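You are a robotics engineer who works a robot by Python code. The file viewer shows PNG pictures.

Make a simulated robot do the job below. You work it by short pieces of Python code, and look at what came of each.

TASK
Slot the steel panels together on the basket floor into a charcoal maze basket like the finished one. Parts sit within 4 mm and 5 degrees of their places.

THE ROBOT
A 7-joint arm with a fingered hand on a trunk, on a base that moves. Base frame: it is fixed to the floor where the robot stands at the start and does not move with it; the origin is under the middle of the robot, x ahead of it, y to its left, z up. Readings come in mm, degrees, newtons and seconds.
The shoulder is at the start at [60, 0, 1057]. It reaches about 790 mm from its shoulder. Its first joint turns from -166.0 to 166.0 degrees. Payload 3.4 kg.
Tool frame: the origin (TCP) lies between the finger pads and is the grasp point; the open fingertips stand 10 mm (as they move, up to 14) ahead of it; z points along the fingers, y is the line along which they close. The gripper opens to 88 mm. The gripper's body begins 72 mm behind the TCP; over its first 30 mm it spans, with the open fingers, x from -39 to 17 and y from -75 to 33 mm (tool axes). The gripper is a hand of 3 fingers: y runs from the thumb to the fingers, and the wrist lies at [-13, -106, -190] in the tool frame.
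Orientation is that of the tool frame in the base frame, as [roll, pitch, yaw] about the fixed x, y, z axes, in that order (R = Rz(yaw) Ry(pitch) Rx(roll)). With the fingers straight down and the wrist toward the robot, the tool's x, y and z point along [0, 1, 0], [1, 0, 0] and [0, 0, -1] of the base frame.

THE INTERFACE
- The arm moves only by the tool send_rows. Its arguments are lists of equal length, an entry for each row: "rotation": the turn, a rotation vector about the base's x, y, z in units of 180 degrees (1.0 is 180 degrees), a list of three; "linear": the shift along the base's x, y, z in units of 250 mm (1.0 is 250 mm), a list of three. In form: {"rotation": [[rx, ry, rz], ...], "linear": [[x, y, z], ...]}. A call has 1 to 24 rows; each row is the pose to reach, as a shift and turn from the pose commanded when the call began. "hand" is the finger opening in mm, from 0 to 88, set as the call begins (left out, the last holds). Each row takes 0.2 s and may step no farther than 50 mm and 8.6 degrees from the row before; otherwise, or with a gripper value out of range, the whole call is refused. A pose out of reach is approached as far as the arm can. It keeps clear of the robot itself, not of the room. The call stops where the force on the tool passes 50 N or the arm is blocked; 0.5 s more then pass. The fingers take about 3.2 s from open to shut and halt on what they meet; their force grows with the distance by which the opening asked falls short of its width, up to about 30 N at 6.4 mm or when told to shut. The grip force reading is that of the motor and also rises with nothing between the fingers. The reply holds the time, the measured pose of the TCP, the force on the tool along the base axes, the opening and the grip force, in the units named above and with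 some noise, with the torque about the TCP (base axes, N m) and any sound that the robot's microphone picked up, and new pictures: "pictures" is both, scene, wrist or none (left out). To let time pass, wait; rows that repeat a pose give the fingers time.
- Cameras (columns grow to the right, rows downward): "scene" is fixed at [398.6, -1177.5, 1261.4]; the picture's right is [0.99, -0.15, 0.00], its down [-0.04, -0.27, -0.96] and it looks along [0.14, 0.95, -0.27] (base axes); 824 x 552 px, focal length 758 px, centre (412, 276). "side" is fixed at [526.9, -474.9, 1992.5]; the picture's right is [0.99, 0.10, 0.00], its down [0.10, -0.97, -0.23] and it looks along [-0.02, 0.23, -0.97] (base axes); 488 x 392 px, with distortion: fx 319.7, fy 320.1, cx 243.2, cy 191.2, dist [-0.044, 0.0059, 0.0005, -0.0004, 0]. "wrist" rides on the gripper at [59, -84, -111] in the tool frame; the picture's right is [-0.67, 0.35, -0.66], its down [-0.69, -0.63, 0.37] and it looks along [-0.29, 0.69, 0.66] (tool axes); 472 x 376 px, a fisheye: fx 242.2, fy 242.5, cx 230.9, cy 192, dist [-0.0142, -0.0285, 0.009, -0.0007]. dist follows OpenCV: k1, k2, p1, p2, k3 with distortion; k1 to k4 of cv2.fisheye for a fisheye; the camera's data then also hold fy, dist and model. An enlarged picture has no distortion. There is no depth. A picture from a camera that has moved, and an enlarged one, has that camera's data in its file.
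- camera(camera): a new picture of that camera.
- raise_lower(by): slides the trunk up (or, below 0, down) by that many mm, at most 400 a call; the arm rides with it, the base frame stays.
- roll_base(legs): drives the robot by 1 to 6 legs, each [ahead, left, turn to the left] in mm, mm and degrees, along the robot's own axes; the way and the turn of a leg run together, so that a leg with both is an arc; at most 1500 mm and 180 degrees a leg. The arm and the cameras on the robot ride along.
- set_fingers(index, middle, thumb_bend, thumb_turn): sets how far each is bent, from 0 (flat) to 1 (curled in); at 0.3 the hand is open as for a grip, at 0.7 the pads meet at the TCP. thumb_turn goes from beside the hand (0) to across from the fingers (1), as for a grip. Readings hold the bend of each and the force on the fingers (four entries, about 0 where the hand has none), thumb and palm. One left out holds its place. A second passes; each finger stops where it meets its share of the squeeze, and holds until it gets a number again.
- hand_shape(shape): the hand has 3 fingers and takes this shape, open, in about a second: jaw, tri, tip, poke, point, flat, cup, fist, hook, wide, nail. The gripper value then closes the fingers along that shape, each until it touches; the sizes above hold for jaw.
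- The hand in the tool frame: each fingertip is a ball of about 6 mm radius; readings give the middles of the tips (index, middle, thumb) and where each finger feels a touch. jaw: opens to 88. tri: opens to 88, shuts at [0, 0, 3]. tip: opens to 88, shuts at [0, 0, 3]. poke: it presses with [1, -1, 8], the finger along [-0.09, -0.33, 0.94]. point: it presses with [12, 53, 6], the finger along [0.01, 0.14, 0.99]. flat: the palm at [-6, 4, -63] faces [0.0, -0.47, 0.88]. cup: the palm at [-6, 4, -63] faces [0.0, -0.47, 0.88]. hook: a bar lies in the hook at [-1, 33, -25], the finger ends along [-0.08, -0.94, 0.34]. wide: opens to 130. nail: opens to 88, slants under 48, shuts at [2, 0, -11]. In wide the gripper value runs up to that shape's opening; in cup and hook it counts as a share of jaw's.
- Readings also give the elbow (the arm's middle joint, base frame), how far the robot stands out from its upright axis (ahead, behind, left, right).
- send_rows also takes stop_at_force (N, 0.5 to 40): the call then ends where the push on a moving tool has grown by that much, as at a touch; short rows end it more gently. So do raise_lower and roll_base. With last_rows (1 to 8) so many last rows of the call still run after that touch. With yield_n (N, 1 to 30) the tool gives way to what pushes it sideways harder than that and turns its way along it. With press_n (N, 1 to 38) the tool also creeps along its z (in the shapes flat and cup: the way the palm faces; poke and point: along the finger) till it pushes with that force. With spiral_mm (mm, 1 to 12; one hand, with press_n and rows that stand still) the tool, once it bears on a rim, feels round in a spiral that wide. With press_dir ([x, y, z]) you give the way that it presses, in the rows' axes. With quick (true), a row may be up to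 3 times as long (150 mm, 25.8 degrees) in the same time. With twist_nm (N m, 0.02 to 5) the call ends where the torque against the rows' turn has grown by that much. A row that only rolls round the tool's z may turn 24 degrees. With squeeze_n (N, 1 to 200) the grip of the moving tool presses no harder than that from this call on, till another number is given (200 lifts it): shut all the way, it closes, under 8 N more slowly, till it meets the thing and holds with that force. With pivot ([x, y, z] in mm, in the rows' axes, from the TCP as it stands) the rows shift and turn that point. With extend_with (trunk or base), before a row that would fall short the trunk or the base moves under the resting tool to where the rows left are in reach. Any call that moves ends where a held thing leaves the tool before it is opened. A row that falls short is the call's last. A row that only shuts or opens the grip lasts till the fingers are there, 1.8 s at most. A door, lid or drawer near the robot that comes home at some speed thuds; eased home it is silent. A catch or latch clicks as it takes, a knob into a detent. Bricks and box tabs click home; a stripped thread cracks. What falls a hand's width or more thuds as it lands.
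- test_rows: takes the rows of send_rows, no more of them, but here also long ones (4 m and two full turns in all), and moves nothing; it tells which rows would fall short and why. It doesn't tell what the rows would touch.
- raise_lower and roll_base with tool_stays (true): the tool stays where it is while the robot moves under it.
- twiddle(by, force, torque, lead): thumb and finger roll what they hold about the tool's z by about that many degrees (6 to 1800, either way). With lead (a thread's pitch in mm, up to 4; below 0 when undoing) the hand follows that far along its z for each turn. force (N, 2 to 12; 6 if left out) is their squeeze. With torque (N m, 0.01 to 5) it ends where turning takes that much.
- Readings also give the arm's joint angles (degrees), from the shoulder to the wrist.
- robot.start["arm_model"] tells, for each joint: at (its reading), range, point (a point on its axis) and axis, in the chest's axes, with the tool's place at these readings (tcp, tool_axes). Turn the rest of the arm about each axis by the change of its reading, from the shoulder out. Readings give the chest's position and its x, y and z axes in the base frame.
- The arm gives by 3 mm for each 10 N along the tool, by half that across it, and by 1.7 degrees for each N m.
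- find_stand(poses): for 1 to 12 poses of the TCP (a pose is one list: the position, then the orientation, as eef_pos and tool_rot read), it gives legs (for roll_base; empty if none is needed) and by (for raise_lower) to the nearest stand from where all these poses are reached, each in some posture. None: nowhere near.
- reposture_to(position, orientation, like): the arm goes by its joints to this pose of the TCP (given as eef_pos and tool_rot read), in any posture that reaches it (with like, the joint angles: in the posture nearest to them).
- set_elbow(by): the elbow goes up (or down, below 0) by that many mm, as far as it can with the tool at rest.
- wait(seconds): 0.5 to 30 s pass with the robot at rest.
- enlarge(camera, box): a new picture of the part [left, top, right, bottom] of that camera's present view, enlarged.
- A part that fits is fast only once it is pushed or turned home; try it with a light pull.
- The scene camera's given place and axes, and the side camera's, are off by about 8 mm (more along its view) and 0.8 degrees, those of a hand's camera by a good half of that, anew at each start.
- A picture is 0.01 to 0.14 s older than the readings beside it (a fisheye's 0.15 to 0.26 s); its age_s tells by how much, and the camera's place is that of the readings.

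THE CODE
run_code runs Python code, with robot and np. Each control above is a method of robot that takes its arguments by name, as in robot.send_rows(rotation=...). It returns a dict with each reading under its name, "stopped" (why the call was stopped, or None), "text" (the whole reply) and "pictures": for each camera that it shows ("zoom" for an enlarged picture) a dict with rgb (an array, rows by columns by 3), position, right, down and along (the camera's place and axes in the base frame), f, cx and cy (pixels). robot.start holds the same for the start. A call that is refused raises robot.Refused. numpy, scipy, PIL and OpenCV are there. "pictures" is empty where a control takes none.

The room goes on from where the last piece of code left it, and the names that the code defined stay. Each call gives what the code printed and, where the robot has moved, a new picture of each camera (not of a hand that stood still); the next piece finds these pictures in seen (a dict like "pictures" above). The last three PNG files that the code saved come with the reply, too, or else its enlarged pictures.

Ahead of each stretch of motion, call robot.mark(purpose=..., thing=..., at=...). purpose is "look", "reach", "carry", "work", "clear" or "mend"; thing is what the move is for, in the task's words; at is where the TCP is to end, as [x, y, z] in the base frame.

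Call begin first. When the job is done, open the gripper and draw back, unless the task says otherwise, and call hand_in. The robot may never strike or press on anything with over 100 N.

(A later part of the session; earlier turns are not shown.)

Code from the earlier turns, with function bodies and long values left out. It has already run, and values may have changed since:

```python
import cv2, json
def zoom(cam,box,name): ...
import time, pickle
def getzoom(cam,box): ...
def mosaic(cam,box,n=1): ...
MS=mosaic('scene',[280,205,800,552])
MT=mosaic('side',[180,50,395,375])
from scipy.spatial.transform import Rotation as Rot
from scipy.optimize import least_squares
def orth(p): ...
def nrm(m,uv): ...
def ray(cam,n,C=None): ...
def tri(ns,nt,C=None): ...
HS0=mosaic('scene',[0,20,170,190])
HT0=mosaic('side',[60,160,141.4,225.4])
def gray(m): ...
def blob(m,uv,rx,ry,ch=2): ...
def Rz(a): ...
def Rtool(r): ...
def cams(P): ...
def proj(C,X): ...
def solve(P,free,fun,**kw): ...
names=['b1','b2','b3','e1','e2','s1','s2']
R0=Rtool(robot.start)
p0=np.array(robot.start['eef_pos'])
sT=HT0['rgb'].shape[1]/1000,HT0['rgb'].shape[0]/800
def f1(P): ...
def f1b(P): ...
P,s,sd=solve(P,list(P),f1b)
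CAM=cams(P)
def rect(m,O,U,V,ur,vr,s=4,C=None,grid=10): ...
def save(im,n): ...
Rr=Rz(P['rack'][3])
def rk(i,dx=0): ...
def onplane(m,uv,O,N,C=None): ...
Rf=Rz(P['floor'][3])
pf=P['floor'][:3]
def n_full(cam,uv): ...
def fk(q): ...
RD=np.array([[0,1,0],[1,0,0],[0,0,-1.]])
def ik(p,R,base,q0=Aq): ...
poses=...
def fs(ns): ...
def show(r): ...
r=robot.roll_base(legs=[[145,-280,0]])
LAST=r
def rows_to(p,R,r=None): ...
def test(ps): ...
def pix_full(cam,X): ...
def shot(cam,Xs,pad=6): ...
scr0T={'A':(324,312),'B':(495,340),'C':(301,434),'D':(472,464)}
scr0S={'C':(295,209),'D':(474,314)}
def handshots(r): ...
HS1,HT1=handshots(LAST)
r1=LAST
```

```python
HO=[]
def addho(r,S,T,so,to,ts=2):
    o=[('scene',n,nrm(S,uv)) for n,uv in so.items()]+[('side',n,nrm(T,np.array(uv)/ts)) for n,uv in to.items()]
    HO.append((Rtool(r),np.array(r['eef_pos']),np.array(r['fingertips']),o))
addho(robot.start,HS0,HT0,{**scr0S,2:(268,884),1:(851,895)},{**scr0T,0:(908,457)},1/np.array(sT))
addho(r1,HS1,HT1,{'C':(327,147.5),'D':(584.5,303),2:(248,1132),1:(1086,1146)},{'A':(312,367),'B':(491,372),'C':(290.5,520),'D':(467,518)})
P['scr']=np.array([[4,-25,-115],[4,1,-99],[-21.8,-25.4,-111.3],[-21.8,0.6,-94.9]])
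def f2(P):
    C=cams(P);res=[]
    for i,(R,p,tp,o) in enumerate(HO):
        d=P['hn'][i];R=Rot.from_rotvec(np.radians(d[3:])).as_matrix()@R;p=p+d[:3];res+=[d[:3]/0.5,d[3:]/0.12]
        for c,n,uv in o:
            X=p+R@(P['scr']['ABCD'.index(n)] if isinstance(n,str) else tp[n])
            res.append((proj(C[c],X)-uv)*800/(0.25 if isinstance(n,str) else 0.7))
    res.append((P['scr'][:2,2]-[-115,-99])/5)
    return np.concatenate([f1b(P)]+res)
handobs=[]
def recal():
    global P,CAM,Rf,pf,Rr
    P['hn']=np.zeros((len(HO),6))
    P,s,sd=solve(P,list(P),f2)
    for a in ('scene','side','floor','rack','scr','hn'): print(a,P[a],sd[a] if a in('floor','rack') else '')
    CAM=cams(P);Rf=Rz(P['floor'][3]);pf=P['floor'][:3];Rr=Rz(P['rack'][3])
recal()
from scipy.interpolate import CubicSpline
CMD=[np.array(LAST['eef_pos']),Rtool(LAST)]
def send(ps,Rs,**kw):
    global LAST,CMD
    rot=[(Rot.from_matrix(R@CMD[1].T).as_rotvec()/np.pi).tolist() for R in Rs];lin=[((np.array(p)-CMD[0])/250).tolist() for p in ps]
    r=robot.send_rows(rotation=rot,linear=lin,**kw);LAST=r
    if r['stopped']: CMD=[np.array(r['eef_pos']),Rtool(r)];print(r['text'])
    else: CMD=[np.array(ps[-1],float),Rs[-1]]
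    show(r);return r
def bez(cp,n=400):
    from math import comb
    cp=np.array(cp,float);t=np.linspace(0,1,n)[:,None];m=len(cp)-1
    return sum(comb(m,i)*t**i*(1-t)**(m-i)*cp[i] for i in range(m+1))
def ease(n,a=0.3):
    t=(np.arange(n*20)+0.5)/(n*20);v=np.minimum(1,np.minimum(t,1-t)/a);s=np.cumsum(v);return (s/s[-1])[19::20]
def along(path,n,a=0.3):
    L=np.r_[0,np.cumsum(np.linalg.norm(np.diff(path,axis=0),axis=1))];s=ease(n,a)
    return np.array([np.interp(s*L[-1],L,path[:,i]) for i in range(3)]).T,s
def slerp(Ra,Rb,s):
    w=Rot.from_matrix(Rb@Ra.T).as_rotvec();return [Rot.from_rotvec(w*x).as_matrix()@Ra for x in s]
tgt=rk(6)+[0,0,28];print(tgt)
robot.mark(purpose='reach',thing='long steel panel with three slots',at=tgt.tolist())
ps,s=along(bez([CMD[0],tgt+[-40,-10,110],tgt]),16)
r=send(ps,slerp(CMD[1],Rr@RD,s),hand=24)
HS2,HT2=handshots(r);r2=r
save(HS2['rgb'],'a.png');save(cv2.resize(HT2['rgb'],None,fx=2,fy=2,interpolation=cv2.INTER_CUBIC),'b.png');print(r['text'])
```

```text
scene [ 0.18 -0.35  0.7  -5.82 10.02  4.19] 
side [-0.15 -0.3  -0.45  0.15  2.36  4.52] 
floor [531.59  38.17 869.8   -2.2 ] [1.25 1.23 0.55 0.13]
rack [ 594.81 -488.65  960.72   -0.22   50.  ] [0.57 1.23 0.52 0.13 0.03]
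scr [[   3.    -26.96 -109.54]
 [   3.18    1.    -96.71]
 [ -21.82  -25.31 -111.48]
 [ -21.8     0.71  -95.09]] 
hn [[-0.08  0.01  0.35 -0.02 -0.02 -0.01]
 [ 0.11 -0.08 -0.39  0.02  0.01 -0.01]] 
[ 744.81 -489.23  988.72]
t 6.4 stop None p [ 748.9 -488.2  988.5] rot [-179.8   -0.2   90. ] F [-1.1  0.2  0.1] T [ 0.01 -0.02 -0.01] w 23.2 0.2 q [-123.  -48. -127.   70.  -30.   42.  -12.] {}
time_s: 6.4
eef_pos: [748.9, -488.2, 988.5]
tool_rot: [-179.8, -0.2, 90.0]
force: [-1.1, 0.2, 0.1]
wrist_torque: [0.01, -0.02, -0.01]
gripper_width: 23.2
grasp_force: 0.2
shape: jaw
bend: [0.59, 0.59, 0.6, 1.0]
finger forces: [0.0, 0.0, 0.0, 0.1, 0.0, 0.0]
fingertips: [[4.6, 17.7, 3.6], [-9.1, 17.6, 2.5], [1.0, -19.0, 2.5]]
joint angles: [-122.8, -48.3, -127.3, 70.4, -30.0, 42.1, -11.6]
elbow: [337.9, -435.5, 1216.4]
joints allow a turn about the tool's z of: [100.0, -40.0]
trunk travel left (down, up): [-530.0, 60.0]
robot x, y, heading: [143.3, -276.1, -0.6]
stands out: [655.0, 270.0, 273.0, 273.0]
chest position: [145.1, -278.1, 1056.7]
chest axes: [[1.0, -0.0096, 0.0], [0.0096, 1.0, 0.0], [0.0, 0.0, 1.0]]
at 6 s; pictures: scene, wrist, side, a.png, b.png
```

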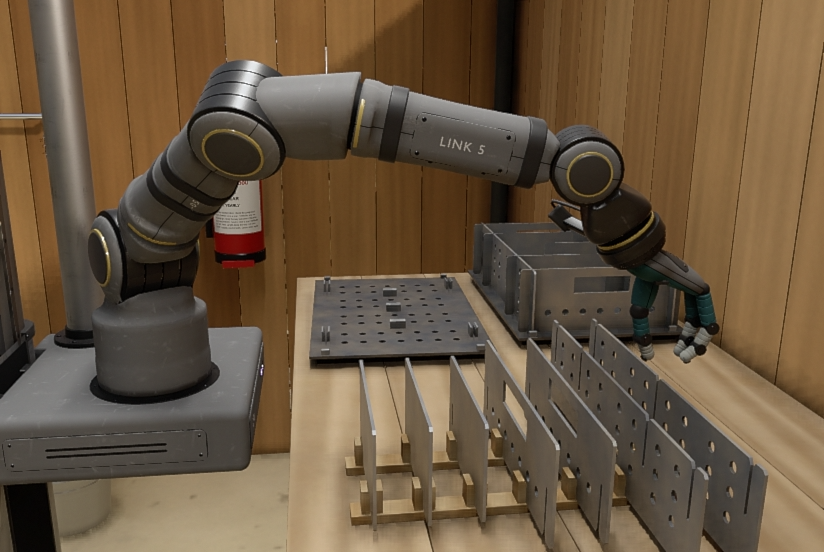

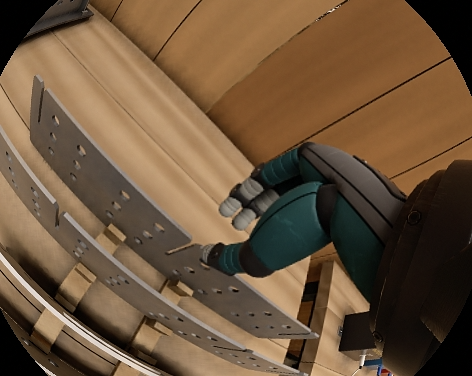

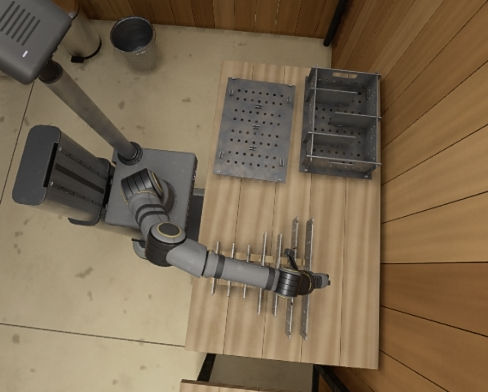

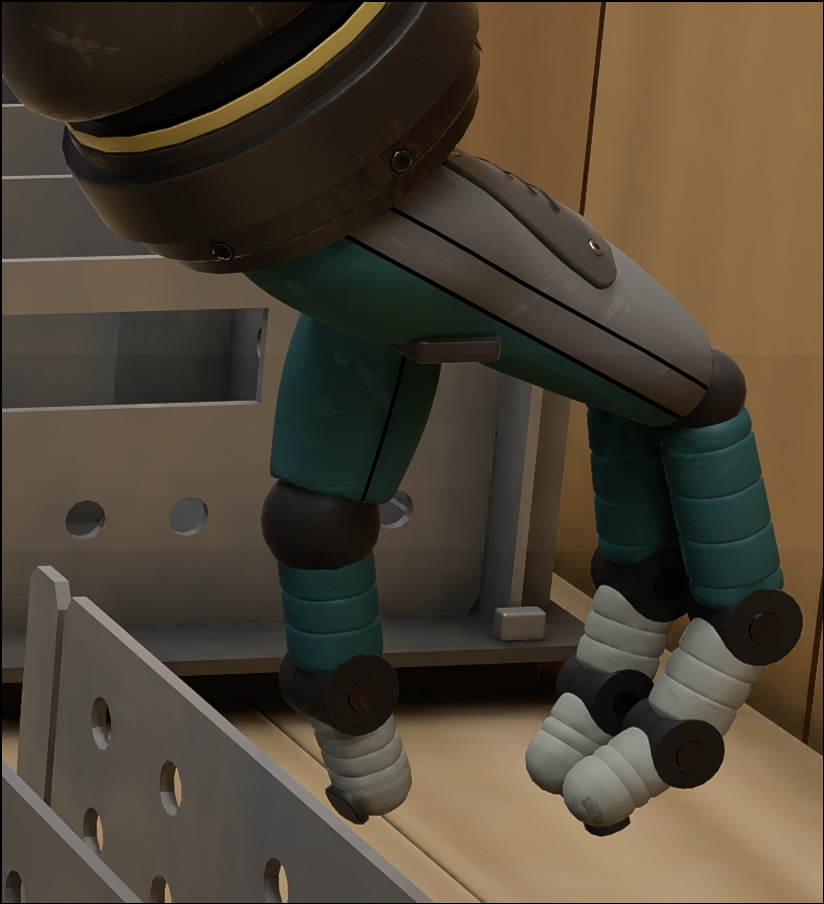

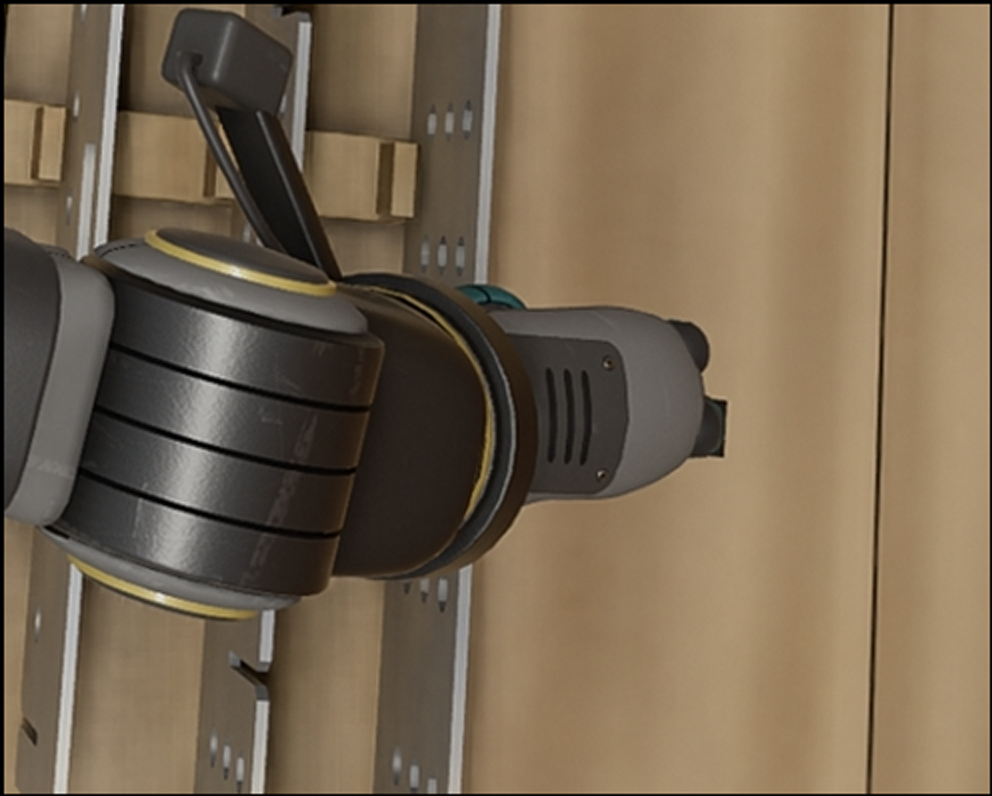

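```python
addho(r2,HS2,HT2,{'D':(595,246),2:(375,782),1:(596,793),0:(557,762)},{'B':(608,363),'D':(601,474)})
recal()
print(test([poses['s2g'],poses['s2u'],([720,-350,1075],0),([690,-200,1075],-1),([660,-100,1075],-2),([643,35,1075],-2),poses['s2p']]))
print(test([poses['s2g'],poses['s2u'],([643,35,1075],-2),poses['s2p']]))
```

```text
scene [ 0.17 -0.35  0.77 -4.8  10.46  4.27] 
side [-0.22 -0.3  -0.37  0.33  4.75  5.22] 
floor [531.11  39.32 869.46  -2.12] [0.72 0.9  0.45 0.07]
rack [ 595.1  -487.5   960.45   -0.14   50.  ] [0.44 0.8  0.43 0.08 0.03]
scr [[   3.99  -27.42 -109.44]
 [   4.13    0.53  -96.5 ]
 [ -20.85  -25.68 -111.56]
 [ -20.76    0.35  -95.19]] 
hn [[-0.04  0.17  0.22  0.01  0.    0.01]
 [ 0.54 -0.09 -0.48  0.02  0.07  0.  ]
 [-0.48 -0.16  0.21 -0.03 -0.09 -0.  ]] 
would fall short: row 6, 7 (row 6: joint 1 at its end (1 is at the shoulder); short by 50.0 mm and 0.0 degrees; another posture of the arm reaches the last pose; with extend_with the robot looks for a place from which the rows are in reach)
fingertips at the last pose, as now bent (base frame): [[658.0, 38.0, 952.0], [658.0, 24.0, 952.0], [621.0, 34.0, 952.0]]
would fall short: row 3, 4 (row 3: joint 1 at its end (1 is at the shoulder); short by 54.0 mm and 0.0 degrees; another posture of the arm reaches the last pose; with extend_with the robot looks for a place from which the rows are in reach)
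fingertips at the last pose, as now bent (base frame): [[658.0, 38.0, 952.0], [658.0, 24.0, 952.0], [621.0, 34.0, 952.0]]
at 6 s; pictures: scene, wrist, side
```

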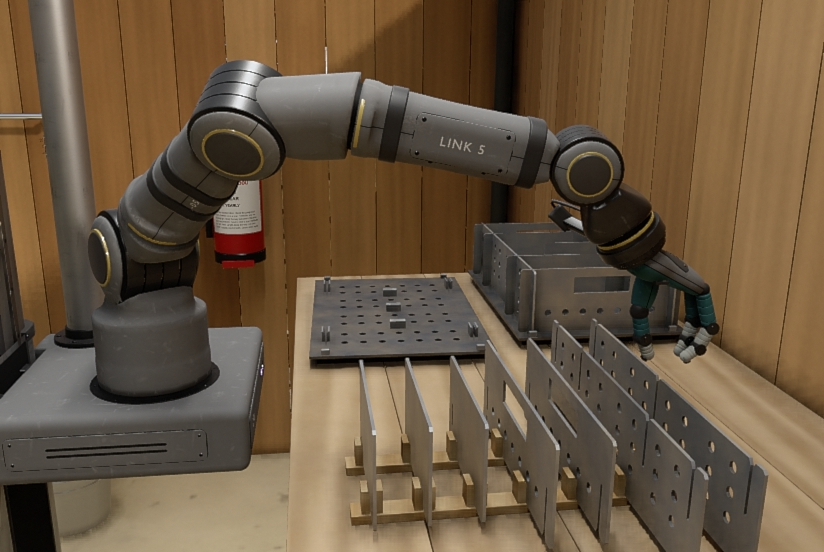

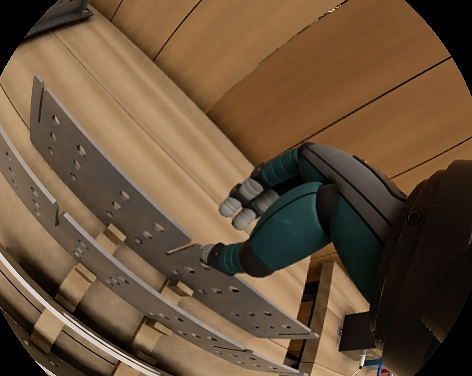

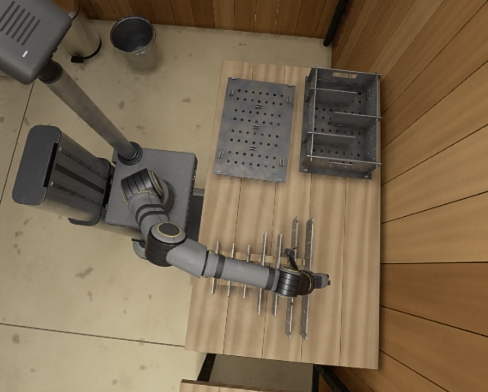

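```python
seq=[([695,-488,945],0),([695,-488,1075],0),([419,43,1075],-2),([419,43,955],-2),([419,43,1020],-2),([745,-488,1000],0),poses['s2g'],poses['s2u'],([643,35,1075],-2),poses['s2p']]
print(test(seq[:4]));print(test(seq))
for via in ([520,-330,1080],[480,-280,1090],[480,-380,1100],[520,-300,1150]):
    print(via,test(seq[:2]+[(via,-1)]+seq[2:]))
```

```text
every row is in reach
fingertips at the last pose, as now bent (base frame): [[434.0, 46.0, 952.0], [434.0, 32.0, 952.0], [397.0, 42.0, 952.0]]
every row is in reach
fingertips at the last pose, as now bent (base frame): [[658.0, 38.0, 952.0], [658.0, 24.0, 952.0], [621.0, 34.0, 952.0]]
[520, -330, 1080] every row is in reach
fingertips at the last pose, as now bent (base frame): [[658.0, 38.0, 952.0], [658.0, 24.0, 952.0], [621.0, 34.0, 952.0]]
[480, -280, 1090] every row is in reach
fingertips at the last pose, as now bent (base frame): [[658.0, 38.0, 952.0], [658.0, 24.0, 952.0], [621.0, 34.0, 952.0]]
[480, -380, 1100] every row is in reach
fingertips at the last pose, as now bent (base frame): [[658.0, 38.0, 952.0], [658.0, 24.0, 952.0], [621.0, 34.0, 952.0]]
[520, -300, 1150] every row is in reach
fingertips at the last pose, as now bent (base frame): [[658.0, 38.0, 952.0], [658.0, 24.0, 952.0], [621.0, 34.0, 952.0]]
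at 6 s; pictures: scene, wrist, side
```

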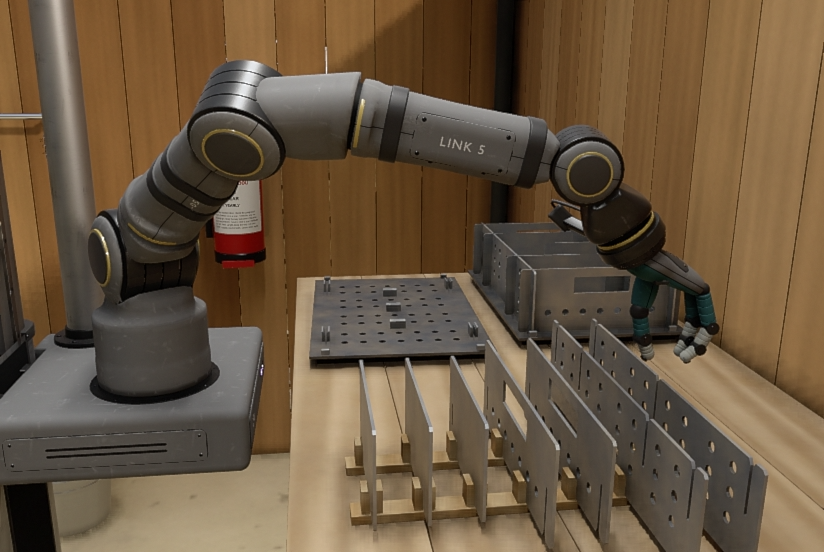

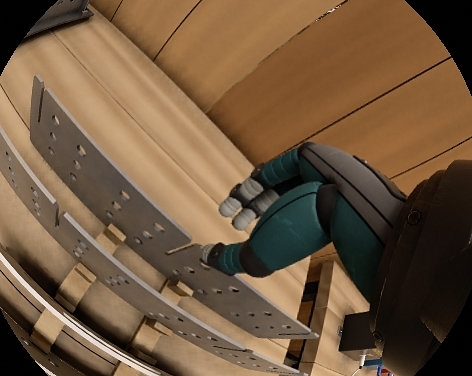

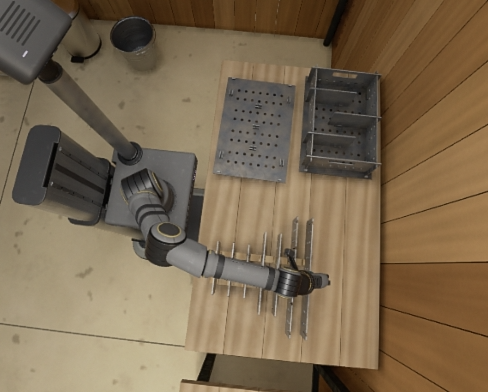

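```python
from scipy.ndimage import map_coordinates, gaussian_filter
def outline(hl,top=(),bot=()):
    o=[(-hl,-3),(-hl+3,0)]
    for s in sorted(top): o+=[(s-4.8,0),(s-1.8,-5),(s-1.8,-50.3),(s+1.8,-50.3),(s+1.8,-5),(s+4.8,0)]
    o+=[(hl-3,0),(hl,-3),(hl,-97),(hl-3,-100)]
    for s in sorted(bot)[::-1]: o+=[(s+4.8,-100),(s+1.8,-95),(s+1.8,-49.7),(s-1.8,-49.7),(s-1.8,-95),(s-4.8,-100)]
    return np.array(o+[(-hl+3,-100),(-hl,-97)],float)
def circ(u,v,r=5.4): a=np.arange(12)*np.pi/6; return np.c_[u+r*np.cos(a),v+r*np.sin(a)]
lh=[circ(s*u,v) for s in(-1,1) for u in (25,61,111,147) for v in(-20,-44,-68)]
SH={'s1':[outline(190,top=(-172,-86,86,172))]+lh,'s2':[outline(190,top=(-172,0,172))]+lh,
    'e':[outline(130,bot=(-112,112)),np.array([(-45,-14),(45,-14),(45,-40),(-45,-40.)])]+[circ(28*j,-70) for j in range(-3,4)],'b':[outline(85,bot=(67,))]}
def shp(n): return n if n[0]=='s' else n[0]
MASK={};SAMP={}
for n,ls in SH.items():
    m=np.zeros((1100,4000),np.uint8)
    for i,l in enumerate(ls): cv2.fillPoly(m,[np.round((l+[200,105])*10).astype(np.int32)],1 if i==0 else 0)
    MASK[n]=cv2.erode(m,np.ones((3,3),np.uint8));X=[];T=[]
    for l in ls:
        for a,b in zip(l,np.roll(l,-1,0)):
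            L=np.linalg.norm(b-a);c=max(1,int(L/2.5))
            for t in (np.arange(c)+0.5)/c:
                for x in(-1.5,1.5): X.append([x,*(a+(b-a)*t)]);T.append([0,*((b-a)/L)])
    for a in ls[0]:
        for x in (-0.5,0.5): X.append([x,*a]);T.append([1,0,0])
    SAMP[n]=np.array(X),np.array(T,float)
POSE={n:(Rr.copy(),rk(i)+Rr@[P['dx'][i],P['dy'][i],0]) for i,n in enumerate(names)}
def capsules(r):
    R=Rtool(r);p=np.array(r['eef_pos']);T=lambda x:p+R@np.array(x,float);w=T([-13,-106,-190]);tp=np.array(r['fingertips'])
    el=np.array(r['elbow']);sh=np.array(r['chest position'])+[61,0,0]
    return [(sh,el,62),(el,w,52),(w,T([-13,-55,-122]),46),(T([-8,-50,-110]),T([-8,18,-72]),27),(T([12,-22,-80]),T(tp[2]+[0,-3,-20]),14),(T(tp[2]+[0,-3,-20]),T(tp[2]),9),
      (T([-6,28,-66]),T([-5,tp[0,1]+22,-28]),19),(T([5,tp[0,1]+20,-22]),T(tp[0]),11),(T([-12,tp[1,1]+24,-22]),T(tp[1]),11),(T([59,-84,-111]),T([20,-90,-160]),20)]
def visible(X,cp,poses,caps):
    vis=np.ones(len(X),bool);D=cp-X;L=np.linalg.norm(D,axis=1);D=D/L[:,None]
    for n,(R,p) in poses.items():
        o=(X-p)@R;d=D@R
        for x in(-1.45,-1.2,0,1.2,1.45):
            t=(x-o[:,0])/np.where(abs(d[:,0])<1e-9,1e-9,d[:,0]);q=o[:,1:]+d[:,1:]*t[:,None]
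            ij=np.round(np.clip((q+[200,105])*10,0,[3999,1099])).astype(int)
            vis&=~((t>0.02)&(t<L)&(MASK[shp(n)][ij[:,1],ij[:,0]]>0))
    for a,b,rad in caps:
        for s in np.linspace(0,1,max(2,int(np.linalg.norm(b-a)/rad*3))):
            c=a+(b-a)*s
            if np.linalg.norm(c-cp)<rad+15: continue
            t=np.clip(((c-X)*D).sum(1),0,L);vis&=np.linalg.norm(X+D*t[:,None]-c,axis=1)>rad
    return vis
def VC(v): return v.get('C') or CAM[v['cam']]
def vpix(v,X): return proj(VC(v),X)*v['f']+[v['cx']-0.5,v['cy']-0.5]
def grads(v,sg):
    if ('G',sg) not in v:
        g=np.log(v['rgb'].astype(np.float32)+25);g=cv2.GaussianBlur(g,(0,0),0.9)
        gx=cv2.Sobel(g,-1,1,0)/8;gy=cv2.Sobel(g,-1,0,1)/8
        J=np.stack([(gx*gx).mean(2),(gx*gy).mean(2),(gy*gy).mean(2)],-1);m=J[...,0]+J[...,2]
        J=J*(np.minimum(np.sqrt(m)/0.04,1)/(m+1e-9))[...,None]
        J=np.stack([J[...,0]-J[...,2],2*J[...,1]],-1)
        J[cv2.dilate((v['rgb'].max(2)==0).astype(np.uint8),np.ones((9,9),np.uint8))>0]=0
        v[('G',sg)]=cv2.GaussianBlur(J,(0,0),sg)
    return v[('G',sg)]
CEN=np.array([0,0,-20.])
def dpose(pose,d):
    R=pose[0]@Rot.from_rotvec(np.radians(d[3:])).as_matrix();return R,pose[1]+pose[0]@(d[:3]+CEN)-R@CEN
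def vsamp(n,pose,v,caps):
    X,T=SAMP[shp(n)];W=X@pose[0].T+pose[1];ok=visible(W,VC(v)[1],{**POSE,n:pose},caps)
    q=vpix(v,W);t=vpix(v,W+0.2*T@pose[0].T)-q;tl=np.linalg.norm(t,axis=1);t/=tl[:,None]+1e-12
    H,Wd=v['rgb'].shape[:2];ok&=(q[:,0]>8)&(q[:,1]>8)&(q[:,0]<Wd-9)&(q[:,1]<H-9)&(((W-VC(v)[1])@VC(v)[0][2])>20)
    return X[ok],q[ok],np.c_[-t[ok,1],t[ok,0]]
def fitpanel(n,pose,views,r=None,sd=(2,2,2,1,2,1),coarse=True,verbose=True):
    caps=capsules(r or LAST);sd=np.array(sd,float);rng=np.random.default_rng(0);d=np.zeros(6)
    if coarse:
        S=[vsamp(n,pose,v,caps) for v in views]
        def score(D,sg):
            Rm=pose[0]@Rot.from_rotvec(np.radians(D[:,3:])).as_matrix();pp=pose[1]+(D[:,:3]+CEN)@pose[0].T-Rm@CEN;tot=0
            for v,(X,q,N) in zip(views,S):
                if len(X)<5: continue
                X=X[::3];N=N[::3];G=grads(v,sg)
                q=vpix(v,X@Rm.transpose(0,2,1)+pp[:,None]).astype(np.float32)
                g=cv2.remap(G,q[...,0],q[...,1],cv2.INTER_LINEAR)
                tot=tot+(g[...,0]*(N[:,0]**2-N[:,1]**2)+g[...,1]*2*N[:,0]*N[:,1]).sum(1)
            return tot
        best=[]
        for rep in range(4):
            mu=np.zeros(6);C=np.diag(sd**2)
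            for sg in (3,3,3,2,2,2,1,1,1,1,1):
                D=rng.multivariate_normal(mu,C,600);s=score(D,sg);E=D[np.argsort(-s)[:40]];mu=E.mean(0);C=np.cov(E.T)*1.3+np.diag(sd**2)*1e-4
            best.append((score(mu[None],1)[0],mu))
        d=max(best,key=lambda b:b[0])[1]
    for it in range(4):
        cur=dpose(pose,d);obs=[]
        for v in views:
            X,q,N=vsamp(n,cur,v,caps)
            if len(X)<5: continue
            if 'L' not in v: v['L']=cv2.GaussianBlur(v['rgb'].astype(np.float32),(0,0),0.6)
            o=np.arange(-3,3.01,0.25);Tn=np.c_[N[:,1],-N[:,0]]
            pr=0
            for a in(-1,0,1):
                Q=(q[:,None]+N[:,None]*o[None,:,None]+a*Tn[:,None]).astype(np.float32);pr=pr+cv2.remap(v['L'],Q[...,0],Q[...,1],cv2.INTER_CUBIC)/3
            g=np.sqrt(((pr[:,4:]-pr[:,:-4])**2).mean(2));oo=o[2:-2];j=g.argmax(1);gm=g.max(1);ok=(j>0)&(j<len(oo)-1)&(gm>2.5)
            j=np.clip(j,1,len(oo)-2);I=np.arange(len(j));a,b,c=g[I,j-1],g[I,j],g[I,j+1];off=oo[j]+0.25*np.clip(0.5*(a-c)/(a-2*b+c-1e-9),-1,1)
            obs.append((v,X[ok],(q+N*off[:,None])[ok],N[ok],np.minimum(gm[ok]/10,1),len(X)))
        def f(d):
            R,p=dpose(pose,d);return np.concatenate([((vpix(v,X@R.T+p)-q)*N).sum(1)*w for v,X,q,N,w,_ in obs]+[d/sd*0.3])
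        s=least_squares(f,d,loss='cauchy',f_scale=0.5);d=s.x
    cur=dpose(pose,d)
    if verbose: print(n,'d',d,'sd',np.sqrt(np.diag(np.linalg.pinv(s.jac.T@s.jac))),[(v['cam'],int((abs(((vpix(v,X@cur[0].T+cur[1])-q)*N).sum(1))<0.8).sum()),t) for v,X,q,N,w,t in obs])
    return cur
def corners(n,pose):
    hl=SH[shp(n)][0][:,0].max();return np.array([[0,s*hl,z] for s in(-1,1) for z in(0,-100)])@pose[0].T+pose[1]
def overlay(ns,views,name='a.png',H=800,r=None):
    ims=[];caps=capsules(r or LAST)
    for v in views:
        s=H/v['rgb'].shape[0];s=min(s,1100/v['rgb'].shape[1]);im=cv2.resize(v['rgb'],None,fx=s,fy=s,interpolation=cv2.INTER_CUBIC if s>1 else cv2.INTER_AREA)
        for n in ns:
            for q in vsamp(n,POSE[n],v,caps)[1]:
                x,y=np.round((q+0.5)*s-0.5).astype(int);im[y,x]=(0,255,0)
        ims.append(np.pad(im,((0,max(0,H-im.shape[0])),(0,0),(0,0)))[:H])
    save(np.hstack(ims),name)
def look(n,pose,pad=8): c=corners(n,pose);return [shot('scene',c,pad),shot('side',c,pad/2)]
t=time.time()
vs=look('s1',POSE['s1']);print(time.time()-t)
POSE['s1']=fitpanel('s1',POSE['s1'],vs);print(time.time()-t)
overlay(['s1'],vs)
for i in range(3):
    w=robot.camera(camera='wrist')['pictures']['wrist'];print(w['position'],w['right'].tolist(),w['along'].tolist())
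WCAL=[(r2,[getzoom('wrist',b) for b in ([20,70,160,210],[60,170,220,330],[180,250,330,376])])]
for w in WCAL[0][1]: print(w['position'],w['along'].tolist(),w['f'],w['cx'],w['cy'],w['rgb'].shape)
```

```text
5.413498163223267
s1 d [-0.34 -0.38  0.07  0.01  0.06 -0.02] sd [0.02 0.05 0.03 0.01 0.02 0.01] [('scene', 866, 927), ('side', 525, 616)]
6.666041612625122
[ 663.1 -430.9 1099.8] [0.3513, -0.6718, 0.652] [0.6928, -0.2819, -0.6637]
[ 663.1 -430.9 1099.8] [0.3513, -0.6718, 0.652] [0.6928, -0.2819, -0.6637]
[ 663.1 -430.9 1099.8] [0.3513, -0.6718, 0.652] [0.6928, -0.2819, -0.6637]
[ 663.1 -430.9 1099.8] [0.6928, -0.2819, -0.6637] 395.1 591.4 385.8 (472, 472, 3)
[ 663.1 -430.9 1099.8] [0.6928, -0.2819, -0.6637] 469.5 493.1 63.3 (472, 472, 3)
[ 663.1 -430.9 1099.8] [0.6928, -0.2819, -0.6637] 552.0 152.4 -128.0 (472, 472, 3)
at 6 s; pictures: a.png
```

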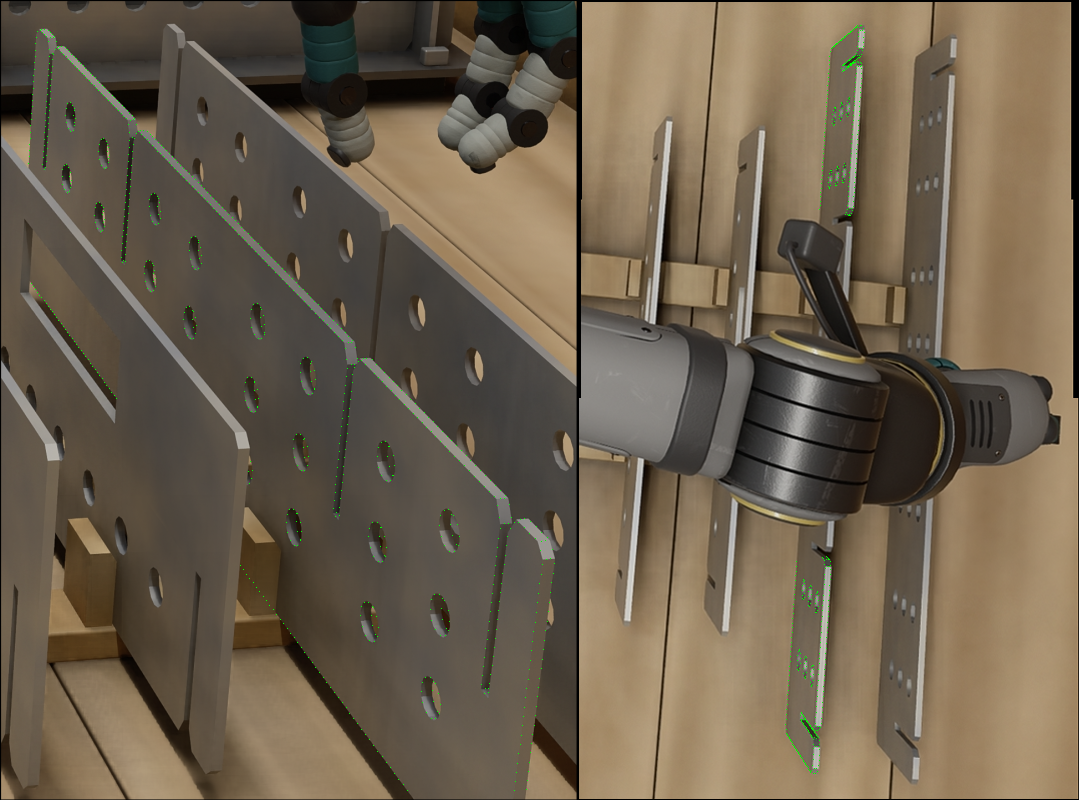

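```python
for n in names:
    POSE[n]=fitpanel(n,POSE[n],[MS,MT],r=robot.start,sd=(.5,.5,.5,.3,.3,.3),coarse=False)
RACK=dict(POSE)
WC=[np.eye(3),np.zeros(3)]
def wview(z):
    R=orth(z);return {'rgb':z['rgb'],'f':z['f'],'cx':z['cx'],'cy':z['cy'],'cam':'wrist','C':(WC[0]@R,z['position']+R.T@WC[1]),'C0':(R,np.array(z['position']))}
def wcal(n,wv,**kw):
    global WC
    pw=fitpanel(n,POSE[n],wv,**kw);Q=POSE[n][0]@pw[0].T
    Rc,pc=wv[0]['C'];Rt=Rc@Q.T;pt=Q@(pc-pw[1])+POSE[n][1];R,p=wv[0]['C0']
    WC=[Rt@R.T,R@(pt-p)];print('wrist corr',np.degrees(Rot.from_matrix(WC[0]).as_rotvec()),WC[1])
wcal('s2',[wview(z) for z in WCAL[0][1]],sd=(4,4,4,1,1,1))
wv=[wview(z) for z in WCAL[0][1]]
fitpanel('s1',POSE['s1'],wv)
overlay(['s1','s2'],wv,H=472)
def sync():
    global CMD
    CMD=[np.array(LAST['eef_pos']),Rtool(LAST)]
sync()
g=POSE['s1'][1]+[0.7,0,-15]
robot.mark(purpose='reach',thing='long steel panel with four slots',at=g.tolist())
ps,s=along(np.vstack([bez([CMD[0],g+[0,0,46],g+[0,0,28]]),bez([g+[0,0,28],g])[1:]]),7)
r=send(ps,slerp(CMD[1],Rr@RD,s))
print(g)
if not r['stopped'] and np.linalg.norm(r['force'])<4:
    r=send([g],[CMD[1]],hand=0);print(r['text'])
```

```text
b1 d [-0.12 -0.39  0.07  0.05  0.01 -0.02] sd [0.02 0.09 0.09 0.05 0.02 0.01] [('scene', 279, 361), ('side', 278, 325)]
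b2 d [-0.16 -0.44  0.13  0.04  0.02 -0.01] sd [0.03 0.15 0.1  0.06 0.02 0.01] [('scene', 274, 360), ('side', 220, 323)]
b3 d [-0.11 -0.26  0.02  0.05  0.01 -0.  ] sd [0.05 0.23 0.12 0.06 0.03 0.01] [('scene', 286, 360), ('side', 162, 331)]
e1 d [-0.15 -0.25  0.03  0.01  0.07 -0.02] sd [0.03 0.09 0.05 0.02 0.02 0.01] [('scene', 638, 710), ('side', 481, 684)]
e2 d [-0.22 -0.2  -0.01  0.02  0.08 -0.01] sd [0.03 0.06 0.04 0.02 0.02 0.01] [('scene', 590, 652), ('side', 565, 660)]
s1 d [ 0.04  0.11 -0.05  0.    0.01  0.  ] sd [0.02 0.05 0.03 0.01 0.02 0.01] [('scene', 867, 928), ('side', 903, 1086)]
s2 d [-0.2  -0.24  0.    0.02  0.06 -0.01] sd [0.03 0.05 0.03 0.01 0.02 0.01] [('scene', 729, 784), ('side', 848, 1022)]
s2 d [ 6.7  -0.14 -6.1  -0.13 -0.28  0.08] sd [0.03 0.05 0.05 0.03 0.03 0.01] [('wrist', 331, 420), ('wrist', 268, 395), ('wrist', 346, 433)]
wrist corr [ 0.19  0.25 -0.07] [ 2.38  1.3  -8.42]
s1 d [ 0.05  0.01  0.04  0.02 -0.05  0.01] sd [0.02 0.04 0.09 0.04 0.02 0.01] [('wrist', 227, 234), ('wrist', 405, 444), ('wrist', 403, 426)]
t 8.2 stop None p [ 693.7 -489.1  945.8] rot [180.   -0.1  89.9] F [-0.9  0.5 -0.7] T [-0.02 -0.03  0.02] w 23.2 0.0 q [-111.  -43. -125.   91.  -30.   30.  -12.] {}
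[ 695.66 -488.07  945.48]
t 10.5 stop None p [ 693.4 -489.   945.1] rot [180.   -0.1  89.9] F [ 0.3  0.  -0.4] T [ 0.01 -0.05 -0.01] w 0.1 29.4 q [-111.  -43. -125.   91.  -30.   30.  -12.] {}
time_s: 10.5
eef_pos: [693.4, -489.0, 945.1]
tool_rot: [180.0, -0.1, 89.9]
force: [0.3, 0.0, -0.4]
mean force: [0.28, -0.12, 0.09]
wrist_torque: [0.01, -0.05, -0.01]
gripper_width: 0.1
grasp_force: 29.4
shape: jaw
bend: [0.7, 0.7, 0.72, 1.0]
finger forces: [18.0, 10.8, 0.1, 0.0, 28.2, 0.1]
fingertips: [[4.9, 3.7, 2.8], [-8.6, 5.0, 2.8], [-0.3, -5.1, 1.8]]
touch: [[4.8, 2.0, 3.0], [-7.7, 2.7, 2.9], [0.8, -1.0, 2.2]]
joint angles: [-110.6, -42.9, -124.9, 90.9, -29.7, 29.8, -11.8]
elbow: [296.8, -448.8, 1234.6]
joints allow a turn about the tool's z of: [20.0, -70.0]
trunk travel left (down, up): [-530.0, 60.0]
robot x, y, heading: [143.3, -276.1, -0.7]
stands out: [591.0, 270.0, 273.0, 273.0]
chest position: [145.1, -278.2, 1056.7]
chest axes: [[1.0, -0.0096, 0.0], [0.0096, 1.0, 0.0001], [0.0, -0.0001, 1.0]]
at 11 s; pictures: scene, wrist, side, a.png
```

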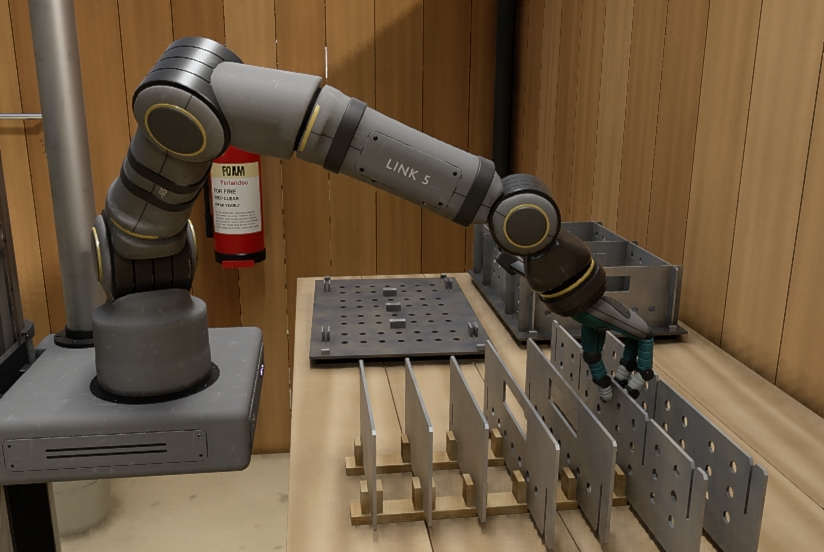

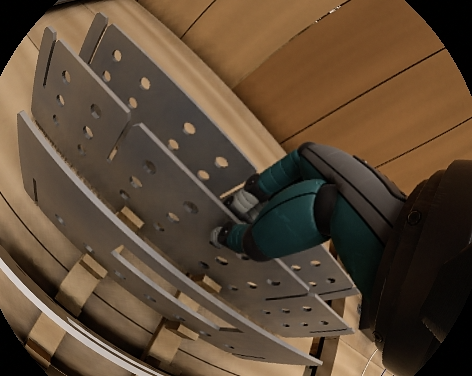

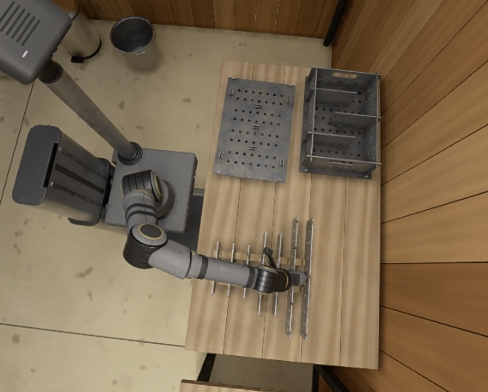

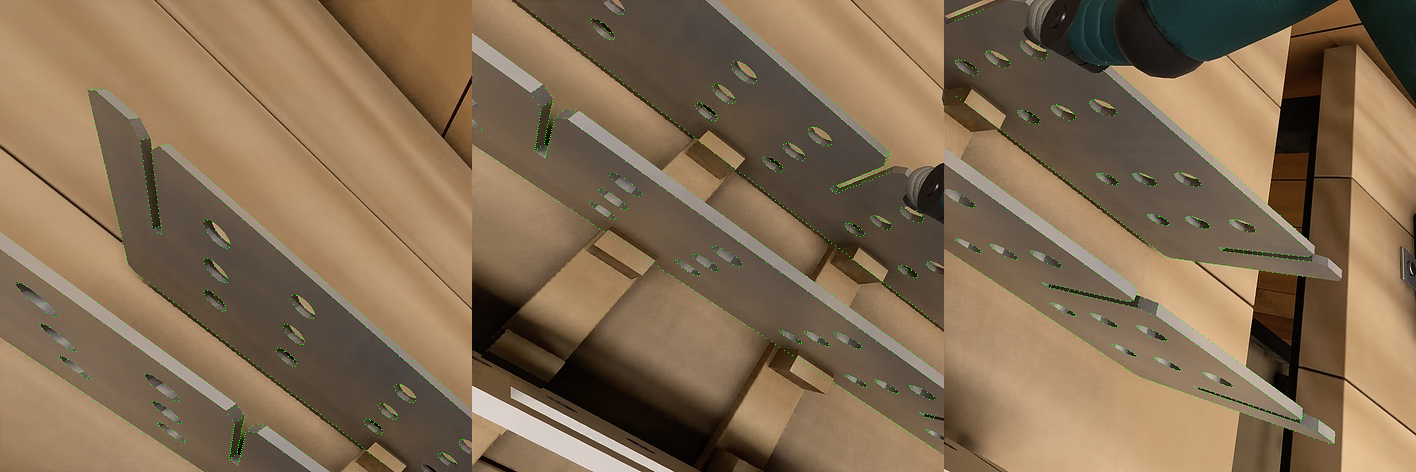

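```python
def wpix(X,z):
    R=orth(z);q=(X-(z['position']+R.T@WC[1]))@(WC[0]@R).T
    rr=np.hypot(q[:,0],q[:,1]);th=np.arctan2(rr,q[:,2]);d=z['dist'];td=th*(1+d[0]*th**2+d[1]*th**4+d[2]*th**6+d[3]*th**8)
    return q[:,:2]/rr[:,None]*td[:,None]*242.3+[230.9,192]
def wshots(Xs,size=130):
    z=robot.camera(camera='wrist')['pictures']['wrist'];out=[]
    for q in wpix(np.atleast_2d(Xs),z):
        lo=np.clip(q-size/2,0,[472-size,376-size]);out.append(wview(getzoom('wrist',[*lo,*(lo+size)])))
    return out
def wlook(n,pose):
    hl=SH[shp(n)][0][:,0].max()
    return wshots(np.array([[0,u*hl,-45] for u in(-0.7,-0.25,0.25,0.7)])@pose[0].T+pose[1])
def ingrip(n):
    global GRIP
    R=Rtool(LAST);GRIP=(R.T@POSE[n][0],R.T@(POSE[n][1]-LAST['eef_pos']))
    print('in hand',GRIP[1],np.degrees(Rot.from_matrix(GRIP[0]@RD).as_rotvec()))
def held(): R=Rtool(LAST);return R@GRIP[0],R@GRIP[1]+LAST['eef_pos']
ingrip('s1')
up=CMD[0]+[0,0,122]
robot.mark(purpose='carry',thing='long steel panel with four slots',at=up.tolist())
ps,s=along(bez([CMD[0],up]),9,0.45)
r=send(ps,[CMD[1]]*len(ps));print(r['fingertips'],r['finger forces'])
vs=look('s1',held());wv=wlook('s1',held())
POSE['s1']=fitpanel('s1',held(),vs,sd=(1.5,1.5,2,2,2,2));ingrip('s1')
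fitpanel('s1',POSE['s1'],wv,sd=(1,1,1,.3,.3,.3))
overlay(['s1'],vs)
```

```text
in hand [  0.96   1.56 -15.37] [ 0.07 -0.09  0.06]
t 13.4 stop None p [ 692.2 -488.1 1065.5] rot [-179.9   -0.1   89.9] F [ 0.1 -0.3 -8.2] T [ 0.    0.02 -0.01] w 0.1 30.0 q [-108.  -36. -117.   79.  -23.   48.  -15.] {}
[[6.2, 5.2, 3.4], [-8.7, 4.0, 2.8], [0.8, -5.4, 2.7]] [17.8, 10.3, 0.1, 0.0, 27.8, 0.0]
s1 d [-0.06 -0.77  0.45 -0.16  2.89 -1.93] sd [0.02 0.04 0.02 0.01 0.02 0.  ] [('scene', 918, 1007), ('side', 790, 905)]
in hand [  0.22   2.51 -15.8 ] [ 2.96 -0.25  1.99]
s1 d [-1.42  0.06  1.95  0.05  0.04 -0.19] sd [0.03 0.04 0.04 0.02 0.02 0.01] [('wrist', 236, 273), ('wrist', 283, 319), ('wrist', 240, 270), ('wrist', 369, 425)]
at 13 s; pictures: scene, wrist, side, a.png
```

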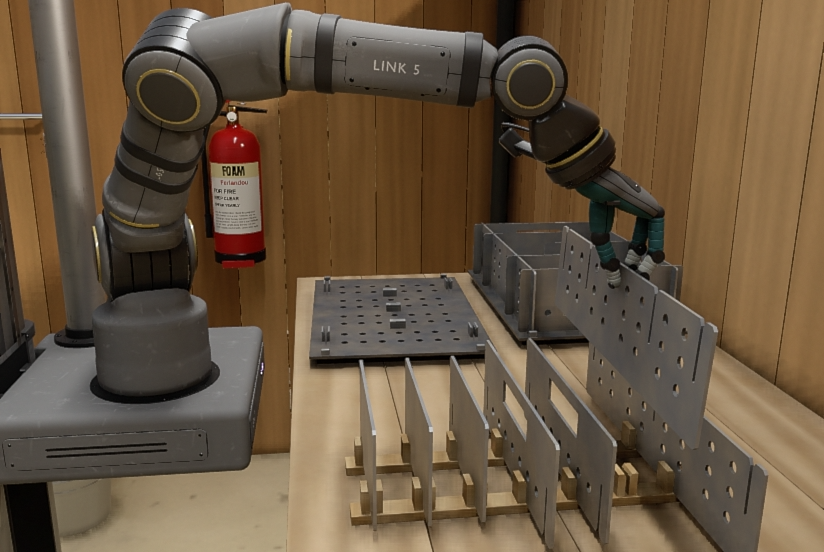

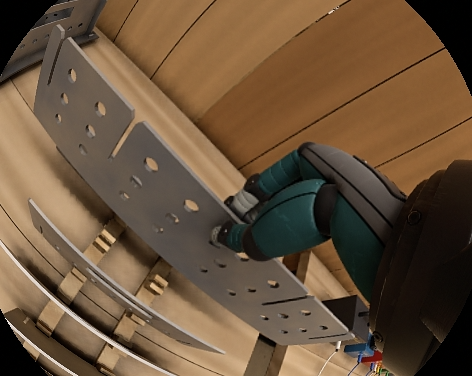

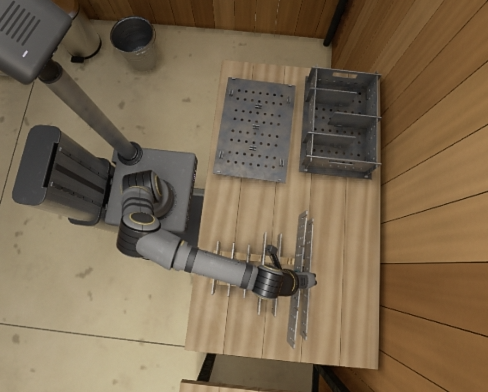

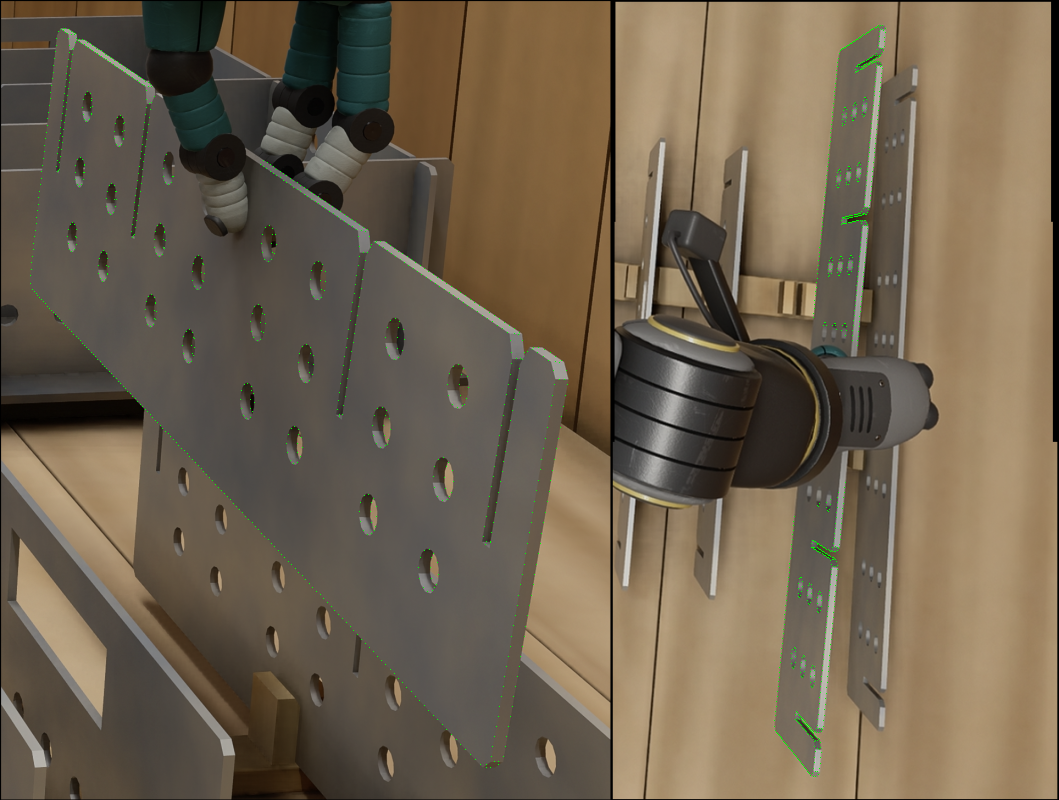

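```python
def fl(x,y,z=100,yaw=0): return Rf@Rz(yaw),pf+Rf@np.array([x,y,z],float)
GOAL={'s1':fl(-112,0),'s2':fl(112,0)}
def toolfor(pose,dz=0): R=pose[0]@GRIP[0].T;return pose[1]+[0,0,dz]-R@GRIP[1],R
def testpath(ps,Rs):
    rot=[(Rot.from_matrix(R@CMD[1].T).as_rotvec()/np.pi).tolist() for R in Rs];lin=[((np.array(p)-CMD[0])/250).tolist() for p in ps]
    t=robot.test_rows(rotation=rot,linear=lin)['text'].split('\n')[0];print(t,'max step',np.linalg.norm(np.diff(np.vstack([CMD[0],ps]),axis=0),axis=1).max().round(1));return t.startswith('every')
def report(n,goal=None):
    G=goal or GOAL[n];R,p=POSE[n];us={'s':(-130,130),'e':(-112,112),'b':(-45,67)}[n[0]]
    print(n,'rot err',np.degrees(Rot.from_matrix(Rf.T@R@G[0].T@Rf).as_rotvec()))
    for z in (-100,0):
        print('  z',z,*[(u,Rf.T@(R@[0,u,z]+p-G[0]@[0,u,z]-G[1])) for u in us])
def clearance(n,ps,Rs):
    from scipy.spatial import cKDTree
    def cloud(m,pose):
        hl=SH[shp(m)][0][:,0].max();u,v=np.meshgrid(np.linspace(-hl,hl,int(hl/2)),np.linspace(-100,0,21));return np.c_[0*u.ravel(),u.ravel(),v.ravel()]@pose[0].T+pose[1]
    fin=np.array([[708+0.015*(y+90),y,z] for y in np.arange(-115,280,4) for z in np.arange(870,971,5)])
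    T=cKDTree(np.vstack([cloud(m,POSE[m]) for m in POSE if m!=n]+[fin]));out=[];pp,RR=CMD
    for p,R in zip(ps,Rs):
        out.append(min(T.query(cloud(n,(Q@GRIP[0],Q@GRIP[1]+pp+(p-pp)*s)))[0].min() for s,Q in zip((.25,.5,.75,1),slerp(RR,R,(.25,.5,.75,1)))));pp,RR=p,R
    print('clear',np.round(out));return min(out)
sync()
p,R=toolfor(GOAL['s1'],26)
ps,s=along(bez([CMD[0],[500,-200,1085],[p[0],p[1],1080],[p[0],p[1],1040],p]),22)
Rs=slerp(CMD[1],R,s)
if testpath(ps,Rs) and clearance('s1',ps,Rs)>12:
    robot.mark(purpose='carry',thing='long steel panel with four slots',at=toolfor(GOAL['s1'])[0].tolist())
    r=send(ps,Rs);print(p,r['fingertips'])
    vs=look('s1',held())
    POSE['s1']=fitpanel('s1',held(),vs,sd=(2,2,2,1,1.5,1));ingrip('s1');report('s1')
    overlay(['s1'],vs)
```

```text
every row is in reach max step 42.1
clear [ 44.  40.  33.  27.  25.  25.  29.  29.  33.  31.  32.  40.  60.  95. 131. 167. 202. 230. 249. 257. 258. 258.]
t 19.0 stop None p [417.7  42.  981.8] rot [177.2   0.2  89.4] F [-1.  -0.1 -7.5] T [-0.03  0.01  0.  ] w 0.1 29.8 q [-43.   3.  30. 122. -51.  55. 104.] {}
[417.5   43.3  979.56] [[5.2, 5.2, 3.0], [-8.7, 4.0, 2.8], [0.8, -5.4, 2.7]]
s1 d [-1.47  0.09 -1.47 -0.35  1.1  -2.27] sd [0.03 0.13 0.1  0.03 0.02 0.01] [('scene', 510, 727), ('side', 592, 892)]
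in hand [  0.46   1.36 -14.38] [ 4.05 -0.64  4.26]
s1 rot err [-0.75  1.24 -2.75]
  z -100 (-130, array([-9.21, -2.08, 28.56])) (130, array([ 3.24, -2.4 , 25.03]))
  z 0 (-130, array([-7.02, -0.83, 28.53])) (130, array([ 5.43, -1.15, 25.  ]))
at 19 s; pictures: scene, wrist, side, a.png
```

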